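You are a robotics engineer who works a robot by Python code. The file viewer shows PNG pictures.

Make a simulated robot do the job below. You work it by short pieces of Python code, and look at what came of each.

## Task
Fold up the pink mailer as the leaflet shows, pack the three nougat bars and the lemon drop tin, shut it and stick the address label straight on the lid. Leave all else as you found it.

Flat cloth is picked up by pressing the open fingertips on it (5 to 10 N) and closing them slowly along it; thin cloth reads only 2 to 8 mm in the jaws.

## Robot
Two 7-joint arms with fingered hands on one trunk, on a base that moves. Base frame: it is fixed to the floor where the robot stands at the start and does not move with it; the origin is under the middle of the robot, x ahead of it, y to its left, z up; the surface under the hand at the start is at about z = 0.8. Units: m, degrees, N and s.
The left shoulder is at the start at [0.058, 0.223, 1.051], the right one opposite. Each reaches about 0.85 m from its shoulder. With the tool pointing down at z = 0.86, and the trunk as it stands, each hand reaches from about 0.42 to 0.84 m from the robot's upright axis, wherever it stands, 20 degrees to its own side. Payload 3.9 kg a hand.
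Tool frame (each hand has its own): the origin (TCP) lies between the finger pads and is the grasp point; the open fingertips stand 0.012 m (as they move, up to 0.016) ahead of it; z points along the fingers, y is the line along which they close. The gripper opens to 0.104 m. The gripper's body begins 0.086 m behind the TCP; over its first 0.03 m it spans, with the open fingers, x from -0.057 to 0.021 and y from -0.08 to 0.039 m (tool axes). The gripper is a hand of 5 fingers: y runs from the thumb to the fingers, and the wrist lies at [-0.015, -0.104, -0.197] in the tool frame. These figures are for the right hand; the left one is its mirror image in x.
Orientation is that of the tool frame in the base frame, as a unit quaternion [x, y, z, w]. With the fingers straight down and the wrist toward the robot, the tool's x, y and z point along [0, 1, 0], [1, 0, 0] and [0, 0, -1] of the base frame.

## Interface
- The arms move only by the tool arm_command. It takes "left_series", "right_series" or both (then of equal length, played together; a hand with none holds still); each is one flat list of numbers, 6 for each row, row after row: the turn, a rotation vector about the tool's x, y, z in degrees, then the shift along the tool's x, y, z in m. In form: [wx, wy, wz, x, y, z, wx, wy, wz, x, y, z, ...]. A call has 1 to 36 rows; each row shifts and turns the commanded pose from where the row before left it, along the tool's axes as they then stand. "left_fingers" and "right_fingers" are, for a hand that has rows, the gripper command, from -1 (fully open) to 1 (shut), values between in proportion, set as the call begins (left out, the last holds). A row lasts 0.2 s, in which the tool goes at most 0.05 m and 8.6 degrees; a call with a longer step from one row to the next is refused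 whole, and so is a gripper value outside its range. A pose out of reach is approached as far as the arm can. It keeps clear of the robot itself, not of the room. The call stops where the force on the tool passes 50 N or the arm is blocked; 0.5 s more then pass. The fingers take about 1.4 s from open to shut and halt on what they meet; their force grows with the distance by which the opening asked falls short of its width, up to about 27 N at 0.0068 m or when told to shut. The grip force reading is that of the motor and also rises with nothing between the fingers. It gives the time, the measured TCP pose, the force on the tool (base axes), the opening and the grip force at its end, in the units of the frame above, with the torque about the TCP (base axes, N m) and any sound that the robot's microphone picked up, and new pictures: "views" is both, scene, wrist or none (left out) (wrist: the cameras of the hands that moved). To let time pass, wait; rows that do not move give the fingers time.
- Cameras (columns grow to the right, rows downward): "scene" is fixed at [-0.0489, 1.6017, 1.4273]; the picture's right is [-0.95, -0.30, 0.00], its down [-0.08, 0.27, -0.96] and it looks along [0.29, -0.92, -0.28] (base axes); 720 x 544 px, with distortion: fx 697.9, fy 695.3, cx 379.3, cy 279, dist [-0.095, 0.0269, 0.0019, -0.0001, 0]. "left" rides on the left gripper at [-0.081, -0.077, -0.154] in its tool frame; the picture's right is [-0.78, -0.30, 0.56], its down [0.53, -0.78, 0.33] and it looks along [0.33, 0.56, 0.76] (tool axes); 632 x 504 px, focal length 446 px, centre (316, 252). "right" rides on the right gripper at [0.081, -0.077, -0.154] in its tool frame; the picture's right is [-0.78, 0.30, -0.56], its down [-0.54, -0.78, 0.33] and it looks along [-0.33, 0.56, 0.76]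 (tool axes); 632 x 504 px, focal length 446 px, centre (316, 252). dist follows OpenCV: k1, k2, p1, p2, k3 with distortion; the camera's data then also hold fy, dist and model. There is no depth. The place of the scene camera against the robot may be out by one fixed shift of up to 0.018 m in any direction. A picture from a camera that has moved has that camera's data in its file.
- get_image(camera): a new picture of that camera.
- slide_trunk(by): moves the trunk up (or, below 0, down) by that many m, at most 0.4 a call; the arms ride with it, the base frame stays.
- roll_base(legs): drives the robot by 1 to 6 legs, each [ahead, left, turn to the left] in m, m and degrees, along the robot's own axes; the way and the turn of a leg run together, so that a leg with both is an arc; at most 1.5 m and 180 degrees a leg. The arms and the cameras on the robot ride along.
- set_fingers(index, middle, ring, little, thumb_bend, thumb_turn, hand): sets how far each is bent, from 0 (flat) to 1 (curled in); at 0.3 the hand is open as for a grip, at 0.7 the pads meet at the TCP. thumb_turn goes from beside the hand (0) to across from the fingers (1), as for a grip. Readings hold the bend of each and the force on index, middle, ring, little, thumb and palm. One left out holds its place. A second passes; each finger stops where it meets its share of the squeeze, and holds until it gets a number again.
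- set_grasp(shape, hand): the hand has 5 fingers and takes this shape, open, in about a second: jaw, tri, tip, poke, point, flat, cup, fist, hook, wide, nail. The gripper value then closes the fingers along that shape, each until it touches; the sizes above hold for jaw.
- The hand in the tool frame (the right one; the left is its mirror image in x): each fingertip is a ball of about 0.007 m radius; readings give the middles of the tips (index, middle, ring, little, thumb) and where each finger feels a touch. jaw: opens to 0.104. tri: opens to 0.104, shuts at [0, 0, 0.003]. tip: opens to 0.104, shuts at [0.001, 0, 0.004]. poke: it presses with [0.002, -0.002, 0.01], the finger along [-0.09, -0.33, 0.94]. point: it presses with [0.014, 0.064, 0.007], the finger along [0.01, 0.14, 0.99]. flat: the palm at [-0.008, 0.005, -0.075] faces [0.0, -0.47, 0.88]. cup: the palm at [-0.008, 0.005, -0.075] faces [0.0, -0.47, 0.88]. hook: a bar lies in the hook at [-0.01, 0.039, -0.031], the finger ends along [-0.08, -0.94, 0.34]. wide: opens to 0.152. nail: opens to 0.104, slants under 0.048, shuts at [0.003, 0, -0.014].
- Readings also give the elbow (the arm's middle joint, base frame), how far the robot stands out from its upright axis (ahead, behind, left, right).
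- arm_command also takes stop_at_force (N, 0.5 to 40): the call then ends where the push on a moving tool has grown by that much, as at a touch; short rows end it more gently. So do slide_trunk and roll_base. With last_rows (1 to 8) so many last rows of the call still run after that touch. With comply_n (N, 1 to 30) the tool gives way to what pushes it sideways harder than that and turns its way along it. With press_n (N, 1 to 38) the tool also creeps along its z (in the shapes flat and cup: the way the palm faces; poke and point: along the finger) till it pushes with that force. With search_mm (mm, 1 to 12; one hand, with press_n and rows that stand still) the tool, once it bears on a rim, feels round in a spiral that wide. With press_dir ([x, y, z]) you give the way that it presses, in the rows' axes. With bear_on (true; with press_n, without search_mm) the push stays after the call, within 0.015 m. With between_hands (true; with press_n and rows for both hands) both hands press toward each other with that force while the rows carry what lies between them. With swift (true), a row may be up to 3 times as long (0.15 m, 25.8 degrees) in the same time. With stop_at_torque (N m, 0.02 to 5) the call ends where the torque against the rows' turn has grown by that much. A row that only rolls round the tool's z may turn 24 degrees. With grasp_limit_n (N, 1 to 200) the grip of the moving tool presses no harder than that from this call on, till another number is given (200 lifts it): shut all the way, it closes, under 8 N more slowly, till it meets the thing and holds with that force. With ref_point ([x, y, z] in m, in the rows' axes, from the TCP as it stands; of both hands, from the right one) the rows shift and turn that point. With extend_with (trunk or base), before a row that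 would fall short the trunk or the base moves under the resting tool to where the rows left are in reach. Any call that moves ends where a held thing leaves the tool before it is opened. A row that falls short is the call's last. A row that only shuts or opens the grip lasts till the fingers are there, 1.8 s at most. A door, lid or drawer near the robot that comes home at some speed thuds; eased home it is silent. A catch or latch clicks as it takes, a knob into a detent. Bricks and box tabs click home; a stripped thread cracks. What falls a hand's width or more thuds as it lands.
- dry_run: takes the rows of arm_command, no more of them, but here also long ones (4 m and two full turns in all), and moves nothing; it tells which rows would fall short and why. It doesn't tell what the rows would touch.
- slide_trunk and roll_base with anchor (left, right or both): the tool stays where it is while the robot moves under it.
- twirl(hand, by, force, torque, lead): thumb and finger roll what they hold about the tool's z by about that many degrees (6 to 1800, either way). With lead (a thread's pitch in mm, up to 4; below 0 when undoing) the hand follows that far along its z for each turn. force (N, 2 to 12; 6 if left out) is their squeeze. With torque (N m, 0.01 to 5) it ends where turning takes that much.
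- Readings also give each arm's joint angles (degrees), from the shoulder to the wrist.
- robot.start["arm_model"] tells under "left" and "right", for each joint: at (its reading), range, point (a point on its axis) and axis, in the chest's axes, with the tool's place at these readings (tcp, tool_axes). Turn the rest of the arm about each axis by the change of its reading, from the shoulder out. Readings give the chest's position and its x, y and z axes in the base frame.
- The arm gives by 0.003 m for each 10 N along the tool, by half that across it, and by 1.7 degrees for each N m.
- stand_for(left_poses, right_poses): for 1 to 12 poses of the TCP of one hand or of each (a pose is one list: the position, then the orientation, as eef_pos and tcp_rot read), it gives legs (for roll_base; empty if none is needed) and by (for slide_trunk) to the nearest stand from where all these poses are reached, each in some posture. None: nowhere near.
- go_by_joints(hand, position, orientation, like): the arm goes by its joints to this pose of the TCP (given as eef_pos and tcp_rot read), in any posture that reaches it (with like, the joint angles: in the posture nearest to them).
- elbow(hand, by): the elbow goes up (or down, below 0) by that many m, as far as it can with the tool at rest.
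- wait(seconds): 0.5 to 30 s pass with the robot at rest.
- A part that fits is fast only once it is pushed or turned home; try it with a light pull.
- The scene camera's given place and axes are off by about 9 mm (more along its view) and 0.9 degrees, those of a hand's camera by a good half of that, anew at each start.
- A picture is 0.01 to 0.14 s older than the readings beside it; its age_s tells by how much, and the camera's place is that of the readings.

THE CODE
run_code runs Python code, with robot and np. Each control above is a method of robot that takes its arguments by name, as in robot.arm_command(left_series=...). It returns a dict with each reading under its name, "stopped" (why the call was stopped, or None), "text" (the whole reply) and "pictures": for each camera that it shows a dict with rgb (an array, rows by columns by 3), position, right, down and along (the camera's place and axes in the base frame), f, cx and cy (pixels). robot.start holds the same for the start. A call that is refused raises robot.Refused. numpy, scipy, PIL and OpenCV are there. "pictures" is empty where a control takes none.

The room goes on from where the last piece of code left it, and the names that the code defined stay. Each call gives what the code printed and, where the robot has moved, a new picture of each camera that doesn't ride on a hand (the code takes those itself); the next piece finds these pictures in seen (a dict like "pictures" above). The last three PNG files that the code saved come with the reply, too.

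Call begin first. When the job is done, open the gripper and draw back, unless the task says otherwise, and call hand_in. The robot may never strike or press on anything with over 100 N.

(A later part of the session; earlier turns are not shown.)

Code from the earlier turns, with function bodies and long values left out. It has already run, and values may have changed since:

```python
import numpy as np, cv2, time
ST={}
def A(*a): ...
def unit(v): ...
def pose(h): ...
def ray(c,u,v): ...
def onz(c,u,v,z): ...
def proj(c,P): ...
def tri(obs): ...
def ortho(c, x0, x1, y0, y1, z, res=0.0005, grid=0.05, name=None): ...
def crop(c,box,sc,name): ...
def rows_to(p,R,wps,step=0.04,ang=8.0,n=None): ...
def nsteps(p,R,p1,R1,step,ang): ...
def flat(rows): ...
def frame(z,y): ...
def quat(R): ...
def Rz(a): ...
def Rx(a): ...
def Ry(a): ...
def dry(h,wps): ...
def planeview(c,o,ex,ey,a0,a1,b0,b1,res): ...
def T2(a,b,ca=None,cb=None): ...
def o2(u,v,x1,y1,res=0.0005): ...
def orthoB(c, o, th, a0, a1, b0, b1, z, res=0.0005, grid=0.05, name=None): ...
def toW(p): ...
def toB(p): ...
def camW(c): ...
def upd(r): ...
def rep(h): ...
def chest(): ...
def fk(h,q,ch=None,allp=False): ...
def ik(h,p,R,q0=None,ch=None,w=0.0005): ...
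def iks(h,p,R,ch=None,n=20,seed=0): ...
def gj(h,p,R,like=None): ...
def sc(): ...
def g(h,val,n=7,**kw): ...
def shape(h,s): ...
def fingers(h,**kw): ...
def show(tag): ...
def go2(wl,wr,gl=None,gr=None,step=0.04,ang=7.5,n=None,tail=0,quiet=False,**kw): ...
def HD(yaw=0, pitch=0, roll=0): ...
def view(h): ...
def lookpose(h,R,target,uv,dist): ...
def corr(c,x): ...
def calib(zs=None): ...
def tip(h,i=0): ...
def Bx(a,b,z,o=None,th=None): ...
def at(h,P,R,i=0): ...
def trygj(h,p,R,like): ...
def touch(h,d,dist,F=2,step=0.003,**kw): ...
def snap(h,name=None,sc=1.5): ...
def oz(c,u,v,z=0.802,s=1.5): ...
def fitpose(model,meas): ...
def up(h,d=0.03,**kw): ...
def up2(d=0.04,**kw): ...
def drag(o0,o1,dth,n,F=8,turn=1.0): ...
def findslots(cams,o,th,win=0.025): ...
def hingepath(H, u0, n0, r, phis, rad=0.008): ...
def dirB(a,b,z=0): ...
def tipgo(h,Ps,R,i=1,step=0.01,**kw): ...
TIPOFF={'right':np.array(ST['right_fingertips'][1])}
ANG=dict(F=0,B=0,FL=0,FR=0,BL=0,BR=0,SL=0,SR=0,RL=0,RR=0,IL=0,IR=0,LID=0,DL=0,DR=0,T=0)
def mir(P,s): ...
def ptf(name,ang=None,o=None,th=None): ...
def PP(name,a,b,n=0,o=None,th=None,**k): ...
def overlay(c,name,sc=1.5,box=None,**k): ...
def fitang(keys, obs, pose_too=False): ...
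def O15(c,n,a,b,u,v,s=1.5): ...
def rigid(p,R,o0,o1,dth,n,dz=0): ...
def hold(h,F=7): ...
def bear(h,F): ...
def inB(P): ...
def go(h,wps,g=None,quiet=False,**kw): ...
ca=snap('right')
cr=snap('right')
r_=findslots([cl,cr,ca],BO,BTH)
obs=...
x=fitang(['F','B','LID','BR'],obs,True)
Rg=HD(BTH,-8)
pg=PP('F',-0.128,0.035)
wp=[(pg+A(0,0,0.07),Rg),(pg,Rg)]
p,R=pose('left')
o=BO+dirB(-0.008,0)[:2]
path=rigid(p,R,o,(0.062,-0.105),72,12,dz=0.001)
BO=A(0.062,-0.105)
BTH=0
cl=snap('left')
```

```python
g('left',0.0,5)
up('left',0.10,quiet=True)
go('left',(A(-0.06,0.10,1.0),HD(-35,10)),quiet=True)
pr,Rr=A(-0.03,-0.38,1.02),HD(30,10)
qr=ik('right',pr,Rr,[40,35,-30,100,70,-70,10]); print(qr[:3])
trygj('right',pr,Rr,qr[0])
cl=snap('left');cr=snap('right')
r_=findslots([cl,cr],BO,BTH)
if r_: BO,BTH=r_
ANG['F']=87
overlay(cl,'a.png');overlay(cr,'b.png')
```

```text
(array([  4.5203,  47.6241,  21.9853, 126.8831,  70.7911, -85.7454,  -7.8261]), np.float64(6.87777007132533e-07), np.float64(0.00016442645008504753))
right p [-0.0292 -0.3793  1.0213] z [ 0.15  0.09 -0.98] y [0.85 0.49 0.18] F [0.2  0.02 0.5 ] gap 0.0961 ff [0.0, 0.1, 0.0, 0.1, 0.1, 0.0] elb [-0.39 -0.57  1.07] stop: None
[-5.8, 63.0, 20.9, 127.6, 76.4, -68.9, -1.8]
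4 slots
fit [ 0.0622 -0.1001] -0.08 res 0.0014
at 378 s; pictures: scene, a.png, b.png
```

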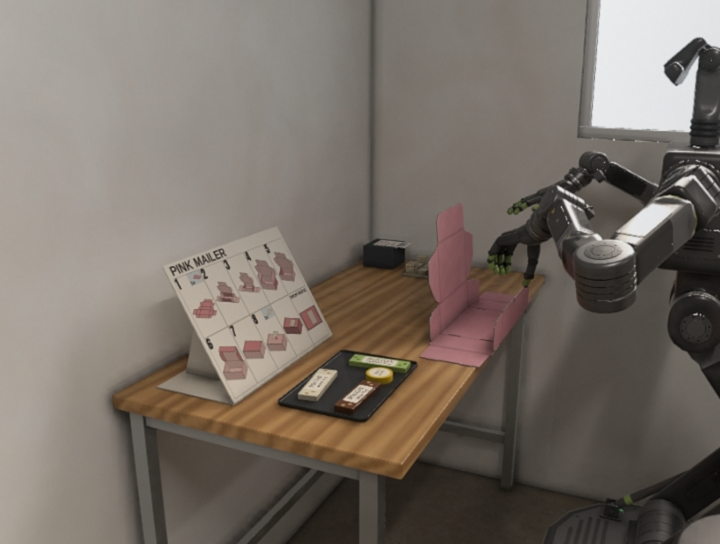

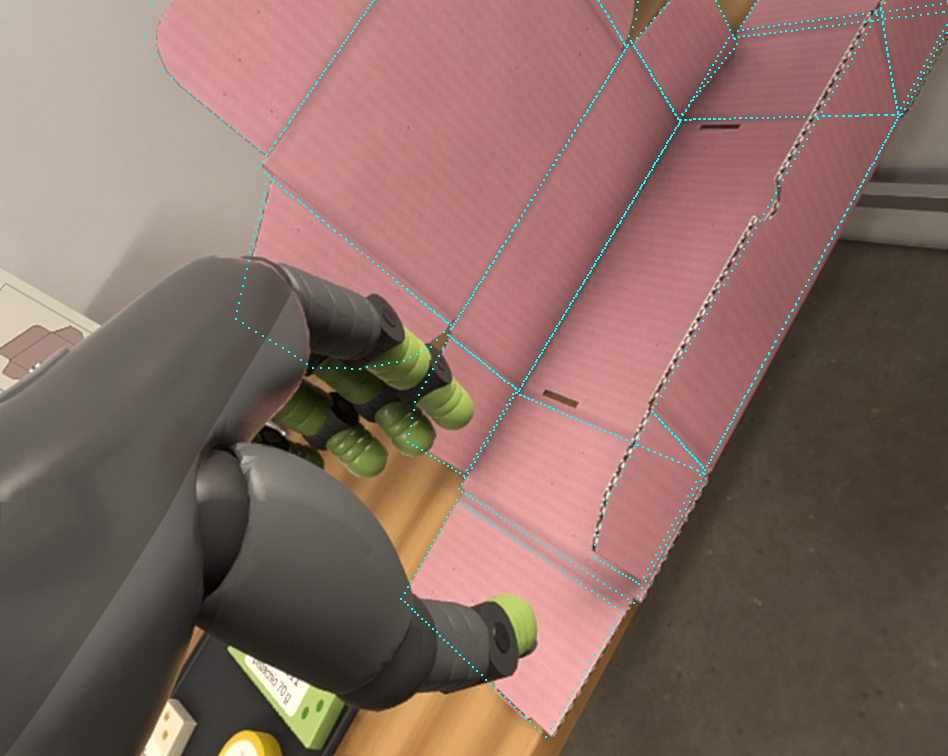

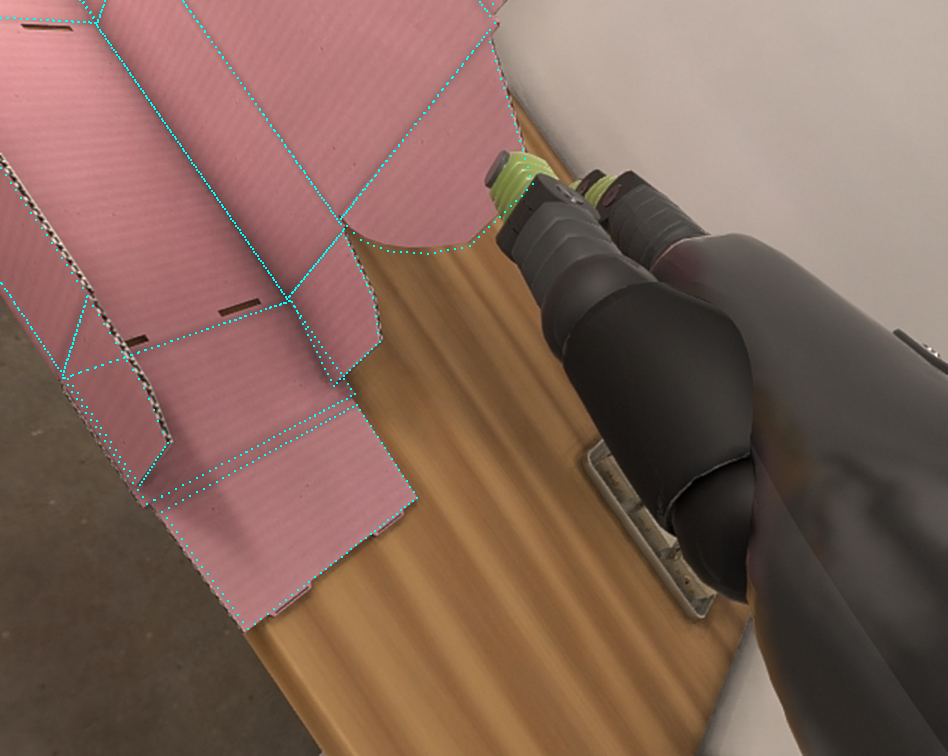

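```python
ANG['B']=87.5; ANG['LID']=0
def pointer(h):
    fingers(h,index=0,middle=1,ring=1,little=1,thumb_bend=0.2,thumb_turn=0); fingers(h,index=0,middle=1,ring=1,little=1,thumb_bend=0.2,thumb_turn=0)
    TIPOFF[h]=np.array(ST[h+'_fingertips'][0]); print(ST[h+'_fingertips'])
pointer('right')
def earpath(side,which,phis,r=0.055,z=0.045):
    s=1 if side=='left' else -1; w=1 if which=='B' else -1
    H=PP(which,w*(0.076+z),0.120*s)
    return hingepath(H,dirB(0,s),dirB(-w,0),r,phis,rad=0.0085)
def earplan(side,which,end=136,start=-8):
    s=1 if side=='left' else -1
    phis=[start]+list(np.linspace(10,end,9))
    Ps=earpath(side,which,phis)
    if which=='B': yaws=np.interp(phis,[0,30,90,136],[85,80,55,48])
    else: yaws=np.interp(phis,[0,90,136],[55,65,75])
    Rs=[HD(BTH-s*y,-18) for y in yaws]
    Pa=Ps[0]+dirB(0,0.05*s); Ps=[Pa+A(0,0,0.09),Pa]+Ps; Rs=[Rs[0]]*2+Rs
    return Ps,Rs
def dryt(h,Ps,Rs):
    if not isinstance(Rs,list): Rs=[Rs]*len(Ps)
    return dry(h,[(P-R@TIPOFF[h],R) for P,R in zip(Ps,Rs)]).split('\n')[0]
for w in 'BF':
    Ps,Rs=earplan('right',w); print(dryt('right',Ps,Rs))
    for P,R in list(zip(Ps,Rs))[::3]:
        q,e,a,pts=ik('right',P-R@TIPOFF['right'],R); print(q.round(),round(e,3),pts[3],pts[5])
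Rh=HD(BTH-72,0)
print(dry('left',[(Bx(-0.005,0.045,0.93),Rh),(Bx(-0.005,0.045,0.82),Rh)]).split('\n')[0])
```

```text
[[0.0119, 0.0962, -0.0255], [-0.01, -0.0069, -0.0099], [-0.0239, -0.0124, -0.0167], [-0.0418, -0.0097, -0.0238], [0.1075, -0.0362, -0.0843]]
every row is in reach
[ 68.  32. -37.  43.  67. -99. -84.] 0.0 [-0.1285 -0.4374  1.1199] [ 0.1706 -0.4631  1.1613]
[ 54.  29. -31.  53.  61. -92. -78.] 0.0 [-0.1531 -0.4239  1.0532] [ 0.1493 -0.4158  1.0713]
[ 38.  36. -25.  81.  60. -93. -51.] 0.0 [-0.2169 -0.4577  1.0094] [ 0.073  -0.3951  1.0713]
[ 31.  36. -26.  97.  54. -91. -25.] 0.0 [-0.2441 -0.4577  0.9882] [ 0.0226 -0.3405  1.0713]
every row is in reach
[ 10.  69.  -5. 118.  81. -86. -25.] 0.0 [-0.3571 -0.5782  1.0961] [-0.0896 -0.4514  1.1613]
[ 13.  55. -18. 113.  66. -83. -26.] 0.0 [-0.3381 -0.5392  1.0286] [-0.0698 -0.4049  1.0713]
[ 23.  46. -21. 103.  63. -89. -34.] 0.0 [-0.2903 -0.5039  1.0045] [-0.0173 -0.3907  1.0713]
[ 30.  39. -25.  99.  60. -93. -39.] 0.0 [-0.2547 -0.4715  0.9929] [ 0.0126 -0.3523  1.0713]
every row is in reach
at 380 s; pictures: scene
```

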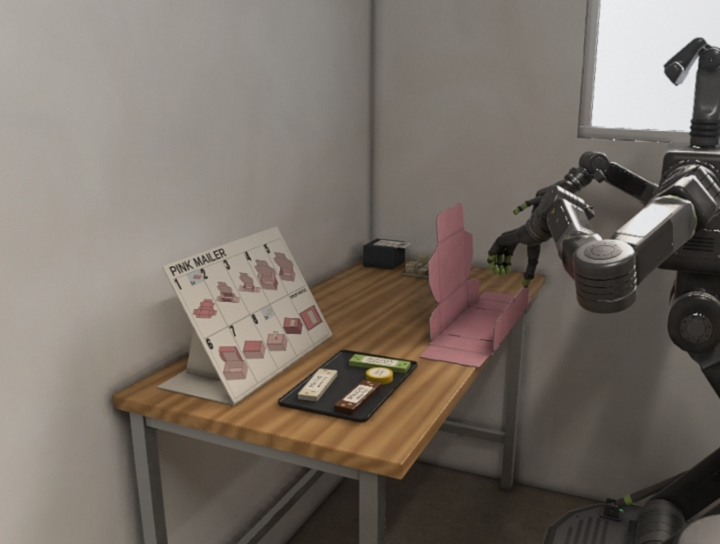

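```python
def pointer(h):
    shape(h,'point'); g(h,-1,2) if False else None
    upd(robot.wait(seconds=0.8))
    fingers(h,index=0,thumb_bend=0.2,thumb_turn=0); upd(robot.wait(seconds=0.6))
    TIPOFF[h]=np.array(ST[h+'_fingertips'][0]); print(ST[h+'_fingertips'],ST[h+'_bend'])
pointer('right')
go('left',[(Bx(-0.03,0.06,0.95),Rh),(Bx(-0.005,0.045,0.90),Rh),(Bx(-0.005,0.045,0.828),Rh)],g=-0.8,step=0.025,tail=1,quiet=True)
hold('left',12); print([inB(tip('left',i)) for i in range(5)])
Ps,Rs=earplan('right','B')
tipgo('right',Ps[:2],Rs[:2],step=0.03,tail=1)
cl=snap('left'); overlay(cl,'a.png'); cr=snap('right'); overlay(cr,'b.png')
```

```text
[[0.0118, 0.0951, -0.0232], [-0.01, -0.007, -0.0582], [-0.0234, -0.0103, -0.0623], [-0.0366, -0.0108, -0.066], [0.0724, -0.0621, -0.0261]] [0.0, 1.0, 1.0, 1.0, 0.29, 0.48]
STOP left stopped in row 7 (left hand): the force on the tool changed by as much as was asked; the commanded pose now lies on the row's line, as far along as the tool got
left p [ 0.0594 -0.0553  0.8137] z [ 0.01 -0.01 -1.  ] y [ 0.31 -0.95  0.02] F [-1.34  3.07 11.  ] gap 0.0924 ff [0.1, 10.1, 0.0, 0.0, 0.9, 0.0] elb [-0.16  0.29  1.03] stop: None
[array([ 0.0089, -0.0095,  0.0099]), array([ 0.0242, -0.0026,  0.0099]), array([0.0405, 0.0028, 0.0145]), array([0.0549, 0.0082, 0.0306]), array([-0.0202,  0.0968,  0.0088])]
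right p [ 0.1608 -0.421   0.8544] z [-0.03 -0.31 -0.95] y [ 0.08  0.95 -0.31] F [ 0.97 -0.6   0.  ] gap 0.1594 ff [0.0, 0.0, 0.0, 0.0, 0.0, 0.1] elb [-0.13 -0.42  1.09] stop: None
at 394 s; pictures: scene, a.png, b.png
```

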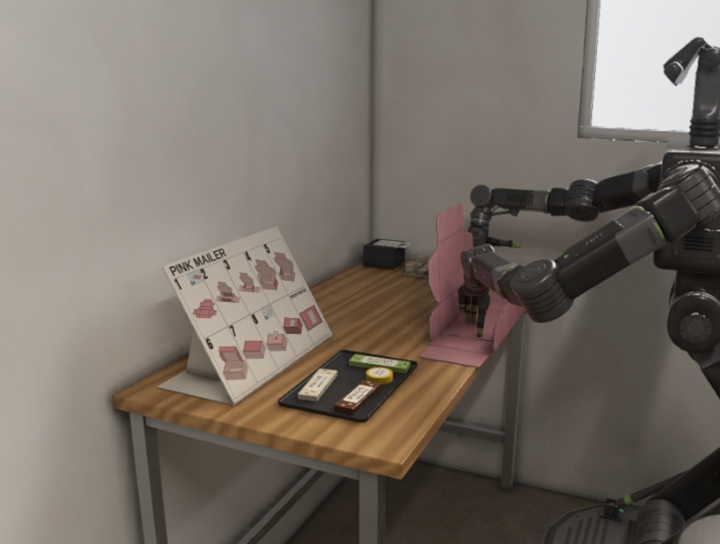

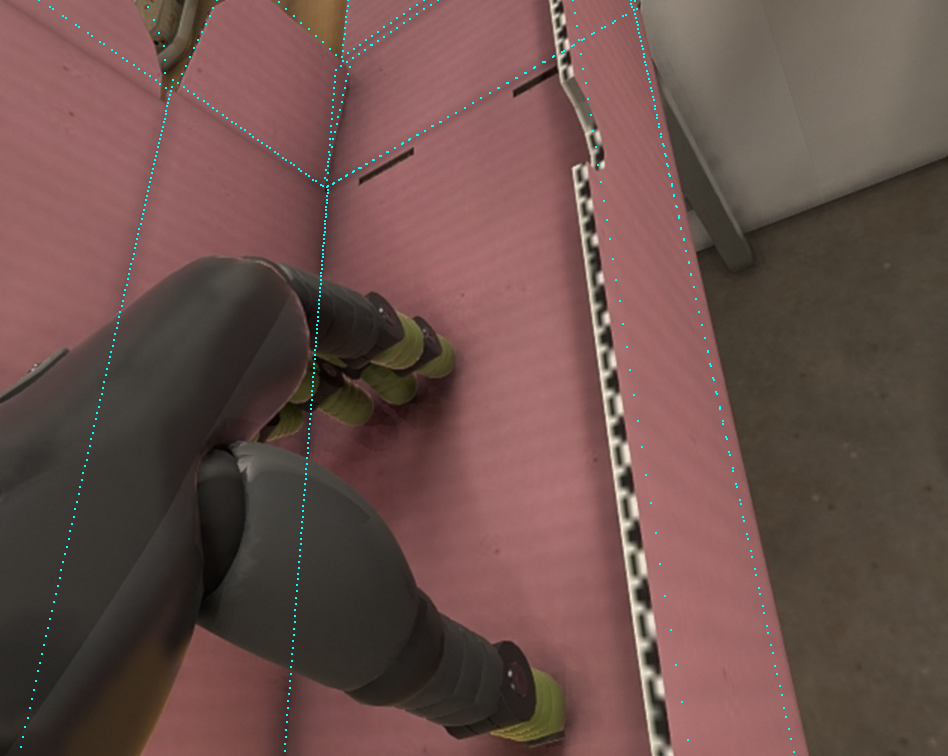

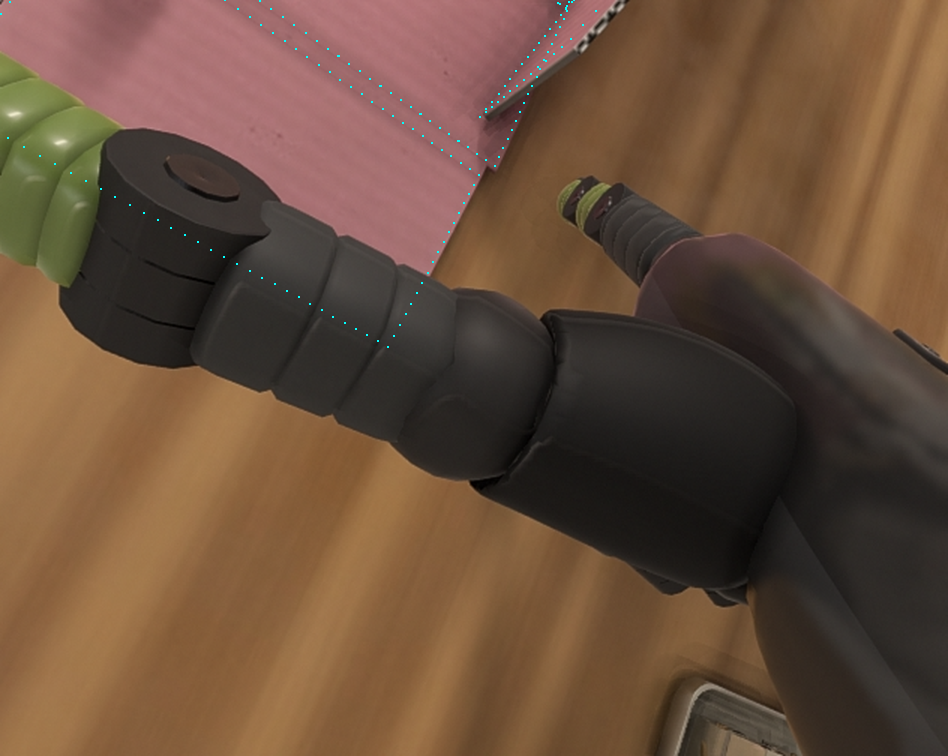

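```python
p,R=pose('left'); go('left',(p,R@Rx(1.5)),quiet=True); bear('left',12); print(ST['right_fingertips'])
tipgo('right',Ps[2:7],Rs[2:7],step=0.008,ang=4,stop_at_force=6,tail=1); print(inB(tip('right')))
cl=snap('left'); overlay(cl,'a.png',BR=57)
if not ST['stopped']:
    tipgo('right',Ps[7:],Rs[7:],step=0.008,ang=4,stop_at_force=6,tail=3); print(inB(tip('right')))
cl=snap('left'); overlay(cl,'b.png',BR=136); cr=snap('right'); overlay(cr,'c.png',BR=136)
```

```text
left p [ 0.06   -0.0555  0.8155] z [ 0.01 -0.   -1.  ] y [ 0.31 -0.95  0.  ] F [-3.49  2.43 13.6 ] gap 0.0945 ff [0.1, 13.5, 0.0, 0.1, 0.0, 0.0] elb [-0.15  0.28  1.03] stop: None
[[0.0117, 0.0966, -0.0249], [-0.01, -0.007, -0.0582], [-0.0247, -0.0108, -0.0622], [-0.0366, -0.0108, -0.066], [0.1079, -0.0361, -0.0833]]
right p [ 0.0712 -0.3524  0.8528] z [-0.11 -0.28 -0.95] y [ 0.35  0.88 -0.3 ] F [ 1.35 -0.35  0.8 ] gap 0.1645 ff [0.7, 0.1, 0.0, 0.0, 0.0, 0.0] elb [-0.22 -0.49  1.04] stop: None
[ 0.0428 -0.1549  0.0493]
right p [ 0.0384 -0.266   0.8533] z [-0.2  -0.23 -0.95] y [ 0.63  0.71 -0.31] F [-0.92 -0.81  0.3 ] gap 0.1566 ff [0.5, 0.0, 0.0, 0.0, 0.0, 0.1] elb [-0.22 -0.47  1.01] stop: None
[ 0.0289 -0.0878  0.0436]
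at 408 s; pictures: scene, a.png, b.png, c.png
```

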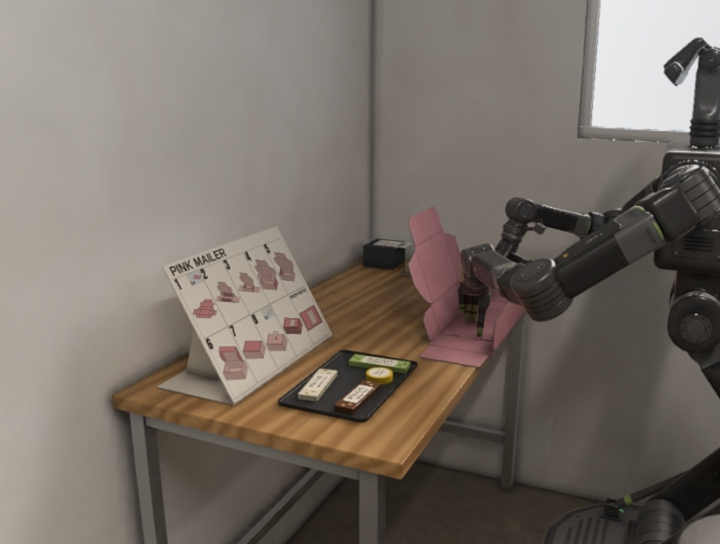

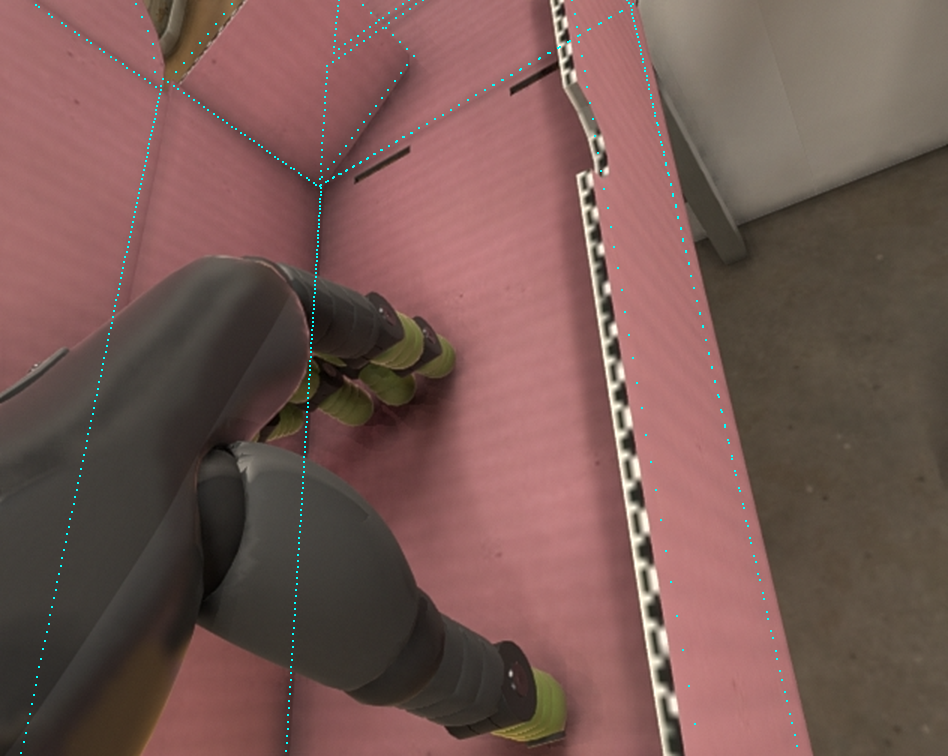

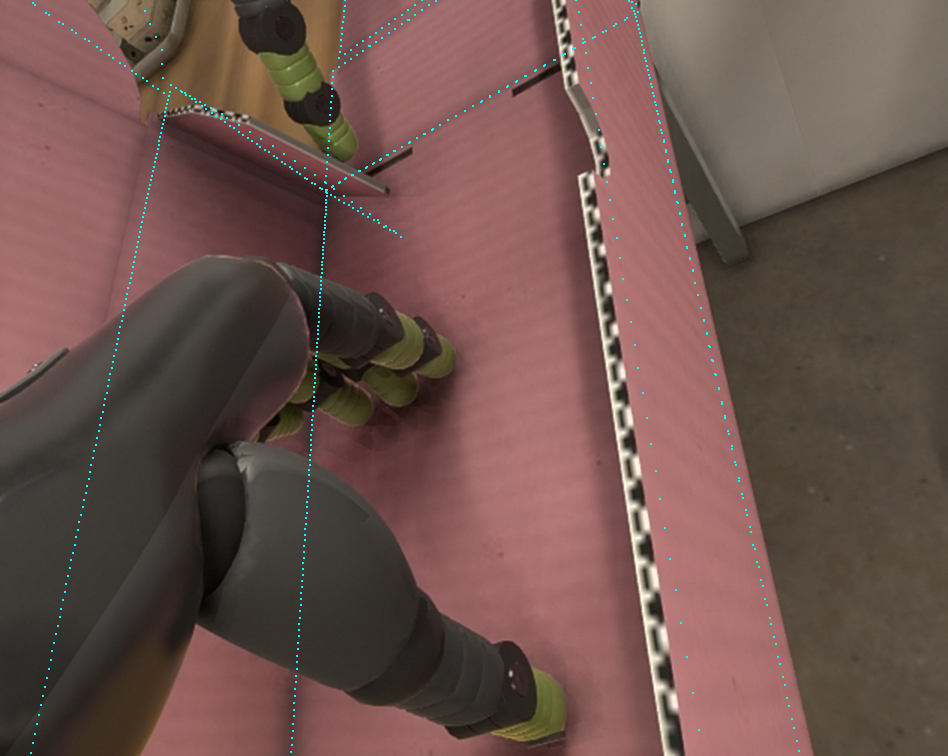

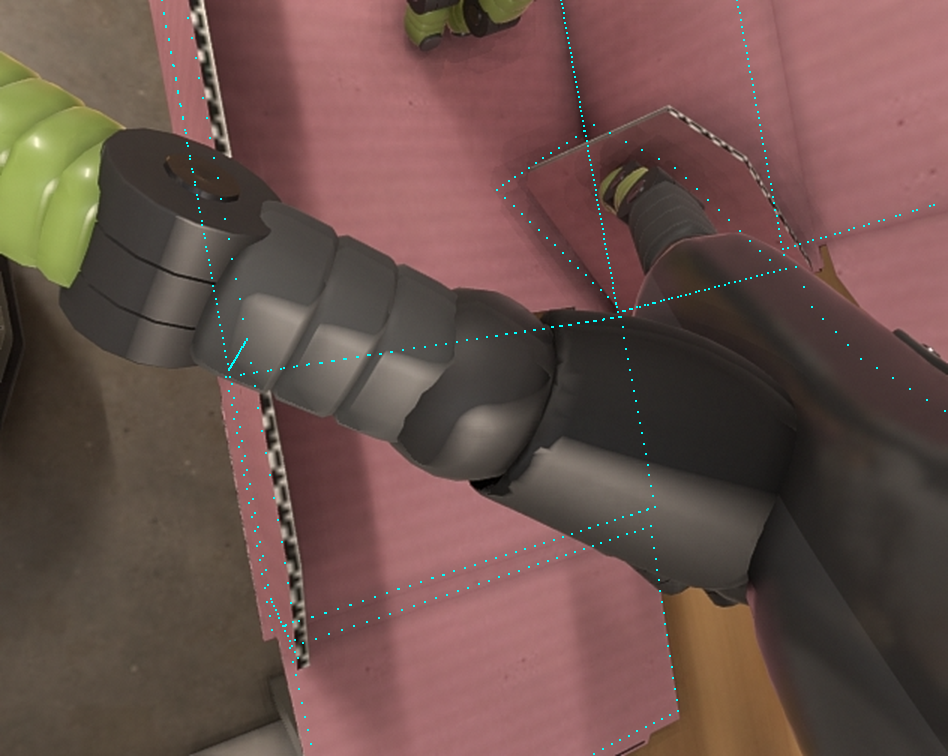

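```python
obs=[O15(cl,'B',.155,-.114,146,121),O15(cl,'BR',.079,-.191,388,191),O15(cr,'B',.154,-.120,818,270),O15(cr,'BR',.136,-.191,670,107),O15(cr,'BR',.079,-.191,527,168),O15(cl,'F',-.153,.0125,585,175)]
fitang(['B','BR','F'],obs)
Pb=earpath('right','B',[115,95,70]); 
tipgo('right',Pb+[Pb[-1]+dirB(-0.02,-0.04,0.06)],[HD(50,-18),HD(55,-18),HD(55,-18),HD(50,-18)],step=0.01,tail=3)
cl=snap('left'); overlay(cl,'a.png',BR=95); cr=snap('right'); overlay(cr,'b.png',BR=95)
```

```text
{'B': np.float64(70.5), 'BR': np.float64(132.4), 'F': np.float64(89.3)} [] res [-3.   5.8 -9.3 13.   2.4 -3.  -1.1  7.8 -4.4 10.6  4.1  9.3]
right p [ 0.0186 -0.3689  0.912 ] z [-0.2  -0.24 -0.95] y [ 0.61  0.73 -0.31] F [-0.19  0.78  0.1 ] gap 0.1592 ff [0.1, 0.1, 0.0, 0.0, 0.0, 0.0] elb [-0.26 -0.53  1.06] stop: None
at 413 s; pictures: scene, a.png, b.png
```

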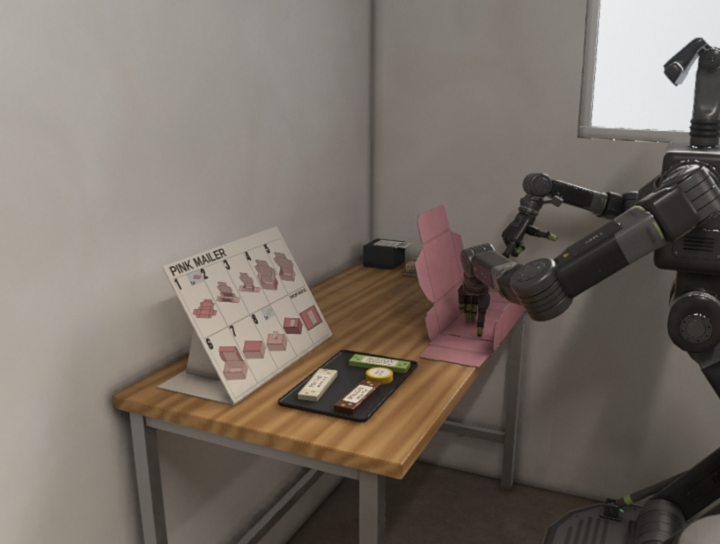

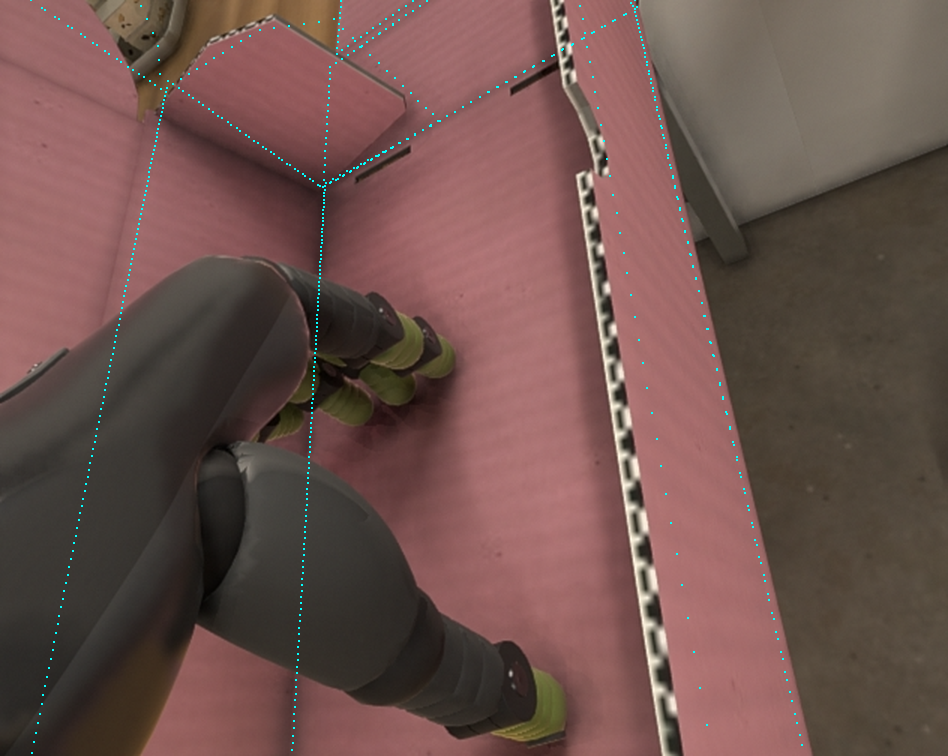

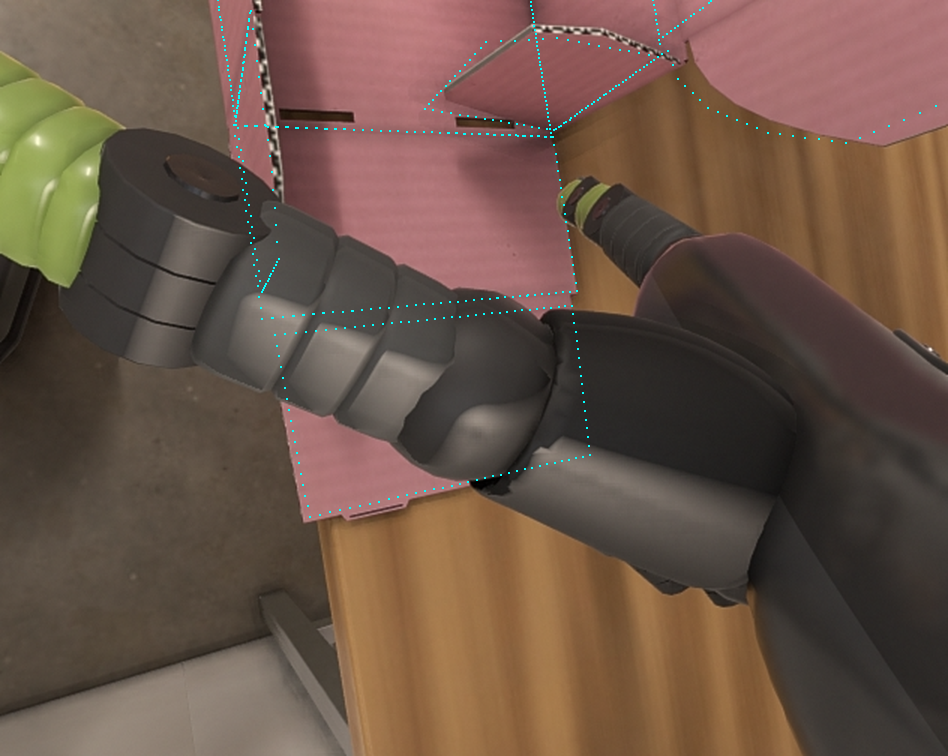

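```python
obs=[O15(cl,'B',.155,-.114,146,119),O15(cl,'BR',.079,-.191,407,108),O15(cl,'BR',.136,-.191,275,17),O15(cr,'B',.154,-.120,684,63),O15(cr,'BR',.136,-.191,534,27),O15(cr,'BR',.079,-.191,446,99),O15(cl,'F',-.153,.0125,583,175)]
x=fitang(['B','BR','F'],obs); ANG['B'],ANG['BR'],ANG['F']=x
Ps,Rs=earplan('right','F',end=138); print(dryt('right',Ps,Rs))
tipgo('right',Ps[:2],Rs[:2],step=0.03)
tipgo('right',Ps[2:],Rs[2:],step=0.008,ang=4,stop_at_force=6,tail=3); print(inB(tip('right')))
cl=snap('left'); overlay(cl,'a.png',FR=136)
Pb=earpath('right','F',[115,95,70]); 
tipgo('right',Pb+[Pb[-1]+dirB(-0.0,-0.04,0.07)],[HD(72,-18),HD(68,-18),HD(62,-18),HD(55,-18)],step=0.01,tail=3)
cl=snap('left'); overlay(cl,'b.png',FR=95); cr=snap('right'); overlay(cr,'c.png',FR=95)
```

```text
{'B': np.float64(75.7), 'BR': np.float64(95.4), 'F': np.float64(90.2)} [] res [-1.6 -3.   3.4 -3.7  0.2 -0.8  2.1 -1.8  1.3 -0.5 -2.4 -3.9  3.4  7.5]
every row is in reach
right p [-0.0753 -0.4105  0.8534] z [-0.18 -0.25 -0.95] y [ 0.55  0.78 -0.31] F [ 0.08 -0.7  -0.7 ] gap 0.1592 ff [0.0, 0.0, 0.0, 0.0, 0.0, 0.0] elb [-0.35 -0.58  1.1 ] stop: None
right p [ 0.0159 -0.2836  0.853 ] z [-0.09 -0.3  -0.95] y [ 0.25  0.92 -0.31] F [-0.74  0.32 -0.1 ] gap 0.1599 ff [0.5, 0.1, 0.1, 0.0, 0.1, 0.0] elb [-0.23 -0.49  1.02] stop: None
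[-0.0276 -0.0968  0.0401]
right p [-0.0139 -0.3717  0.9246] z [-0.18 -0.25 -0.95] y [ 0.54  0.78 -0.31] F [ 0.55 -0.44 -0.4 ] gap 0.1588 ff [0.1, 0.0, 0.0, 0.0, 0.0, 0.0] elb [-0.28 -0.55  1.07] stop: None
at 428 s; pictures: scene, a.png, b.png, c.png
```

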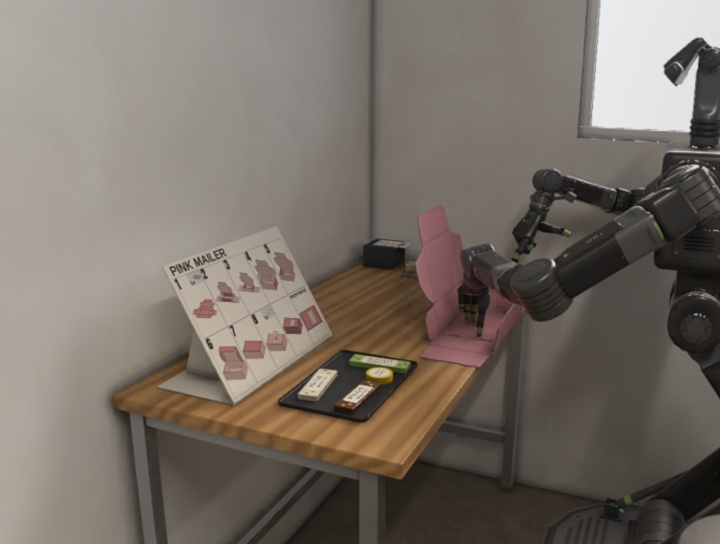

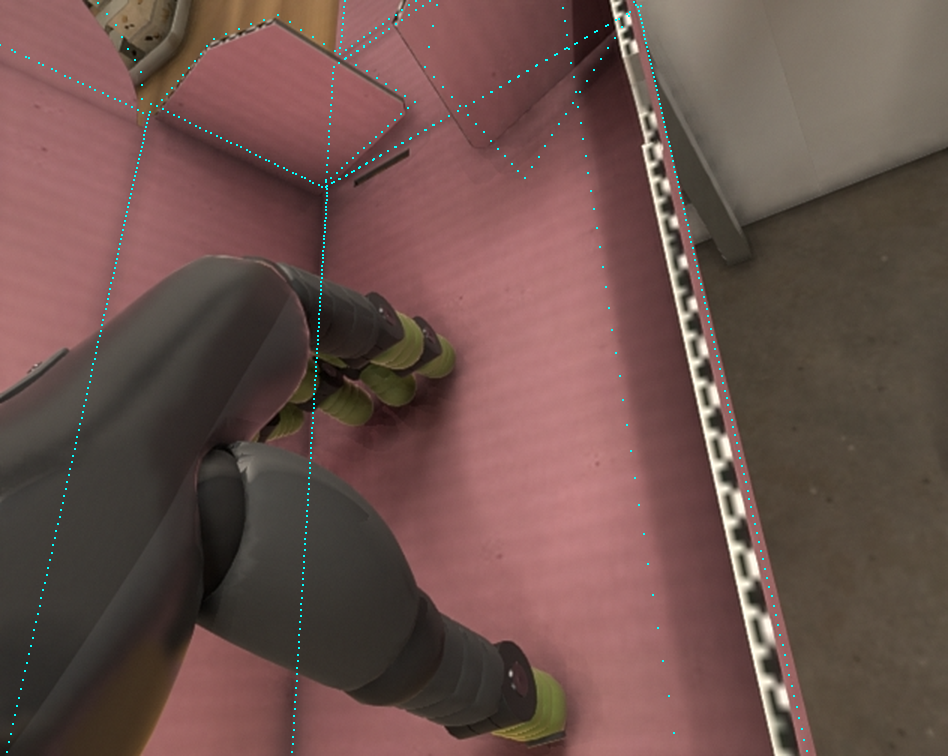

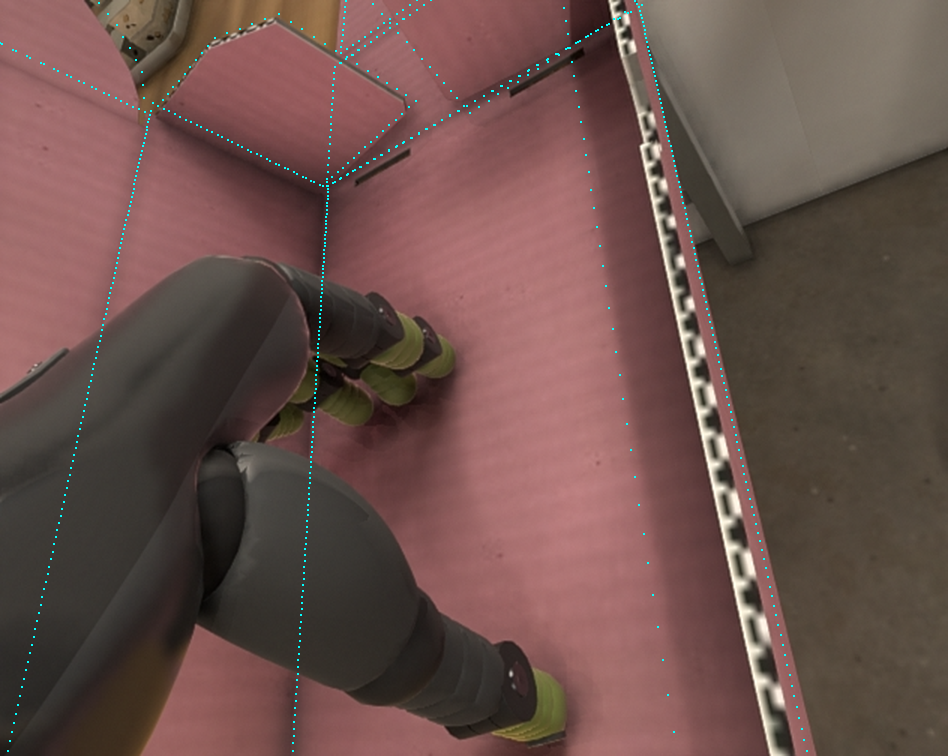

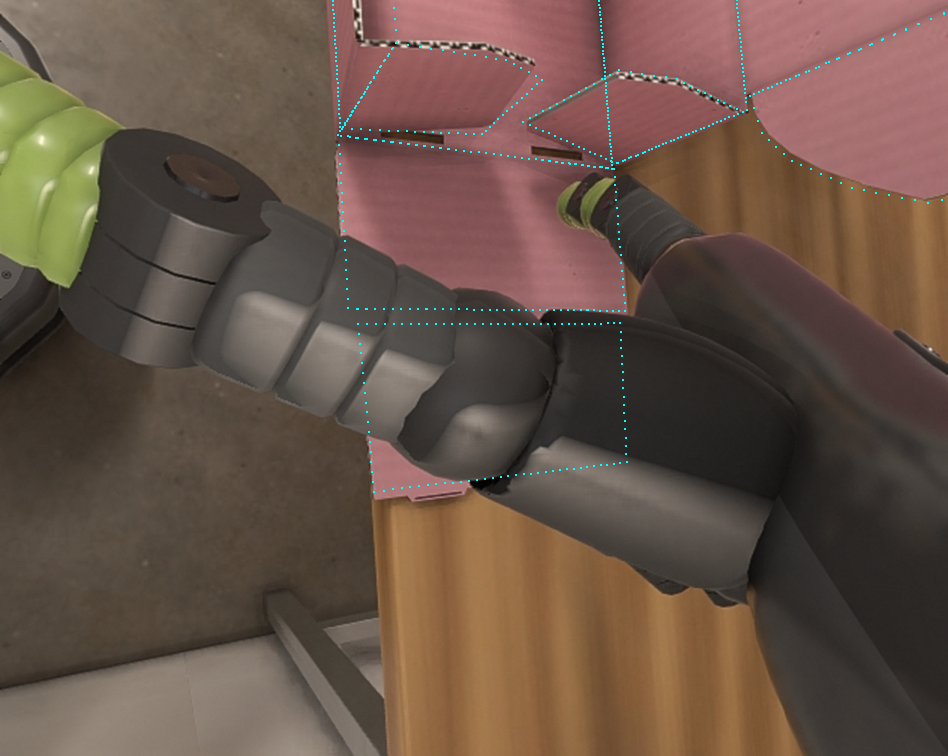

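```python
ANG['F']=80; ANG['FR']=94
p,R=pose('left')
go('left',[(p+A(0,0,0.13),R),(A(0.03,0.17,0.98),HD(-65,-10))],step=0.03,quiet=True)
pointer('left')
go('right',(Bx(-0.04,-0.15,0.97),HD(65,-5)),quiet=True)
shape('right','jaw')
Rh=HD(BTH+72,0)
go('right',[(Bx(-0.01,-0.025,0.95),Rh),(Bx(-0.005,-0.025,0.828),Rh)],g=-0.7,step=0.025,tail=1,quiet=True)
hold('right',12); print([inB(tip('right',i)) for i in range(5)])
cr=snap('right'); overlay(cr,'a.png')
Ps,Rs=earplan('left','B',end=134); print(dryt('left',Ps,Rs))
tipgo('left',Ps[:2],Rs[:2],step=0.03,tail=1); print(ST['left_fingertips'])
cl=snap('left'); overlay(cl,'b.png')
```

```text
[[-0.0119, 0.097, -0.026], [0.0106, -0.0076, -0.0569], [0.0252, -0.01, -0.0615], [0.0375, -0.0093, -0.0675], [-0.0662, -0.0648, -0.0204]] [0.0, 1.0, 1.0, 1.0, 0.3, 0.54]
STOP right stopped in row 6 (right hand): the force on the tool changed by as much as was asked; the commanded pose now lies on the row's line, as far along as the tool got
right p [ 0.0545 -0.1226  0.8126] z [ 0.01  0.01 -1.  ] y [0.31 0.95 0.01] F [-2.72 -1.81 11.5 ] gap 0.0884 ff [0.1, 9.2, 0.0, 0.0, 2.6, 0.1] elb [-0.21 -0.41  0.98] stop: None
[array([0.0022, 0.0279, 0.0079]), array([0.0184, 0.0213, 0.0094]), array([0.0337, 0.0188, 0.0125]), array([0.0487, 0.012 , 0.0292]), array([-0.0241, -0.0725,  0.0082])]
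every row is in reach
left p [0.1706 0.2237 0.848 ] z [-0.02  0.31 -0.95] y [ 0.08 -0.95 -0.31] F [-0.84 -0.6   0.4 ] gap 0.159 ff [0.0, 0.0, 0.1, 0.0, 0.0, 0.0] elb [-0.12  0.3   1.1 ] stop: None
[[-0.0125, 0.0965, -0.0244], [0.0106, -0.0076, -0.0569], [0.0252, -0.01, -0.0615], [0.0367, -0.0088, -0.067], [-0.1077, -0.036, -0.0845]]
at 447 s; pictures: scene, a.png, b.png
```

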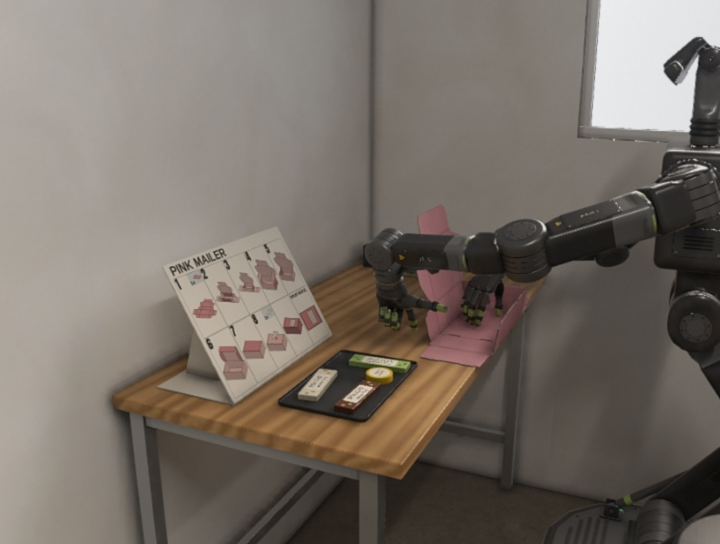

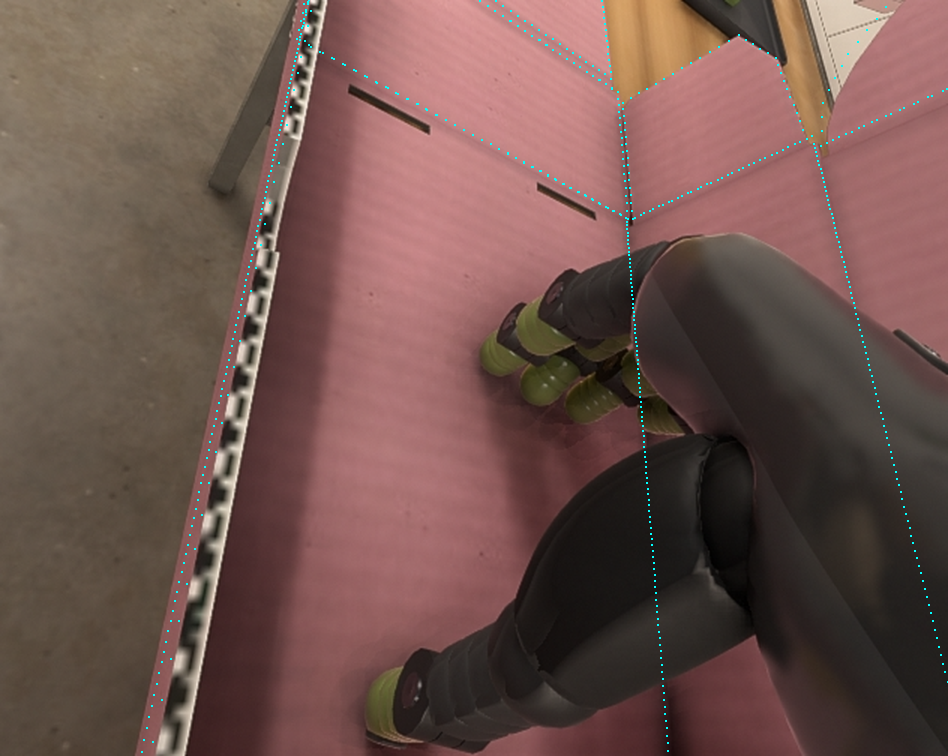

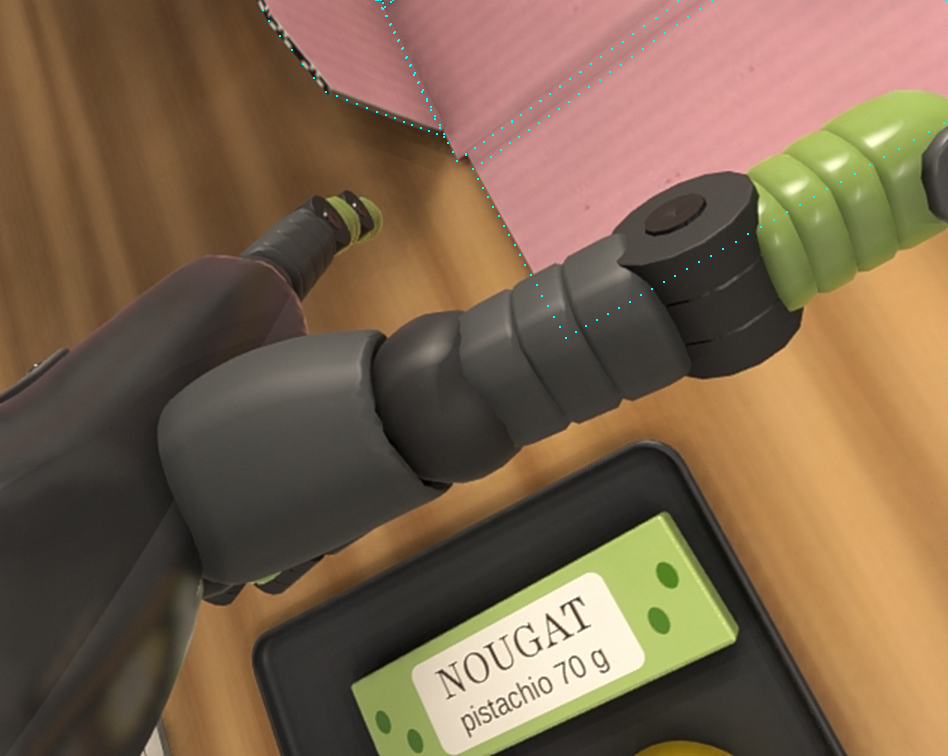

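```python
Ps,Rs=earplan('left','B',end=136)
tipgo('left',Ps[2:],Rs[2:],step=0.008,ang=4,stop_at_force=6,tail=3); print(inB(tip('left')))
cr=snap('right'); overlay(cr,'a.png',BL=134)
Pb=earpath('left','B',[115,95,70]); 
tipgo('left',Pb+[Pb[-1]+dirB(-0.02,0.04,0.06)],[HD(-50,-18),HD(-55,-18),HD(-55,-18),HD(-50,-18)],step=0.01,tail=3)
cr=snap('right'); overlay(cr,'b.png',BL=95); cl=snap('left'); overlay(cl,'c.png',BL=95)
```

```text
left p [0.048  0.0683 0.8533] z [-0.21  0.23 -0.95] y [ 0.64 -0.71 -0.31] F [-1.43  1.15 -0.2 ] gap 0.1567 ff [1.1, 0.1, 0.1, 0.0, 0.0, 0.0] elb [-0.16  0.34  1.07] stop: None
[0.0411 0.0824 0.0484]
left p [0.0256 0.1719 0.909 ] z [-0.2   0.24 -0.95] y [ 0.61 -0.73 -0.31] F [ 0.34 -0.36  0.4 ] gap 0.1599 ff [0.0, 0.0, 0.1, 0.0, 0.0, 0.0] elb [-0.21  0.42  1.11] stop: None
at 464 s; pictures: scene, a.png, b.png, c.png
```

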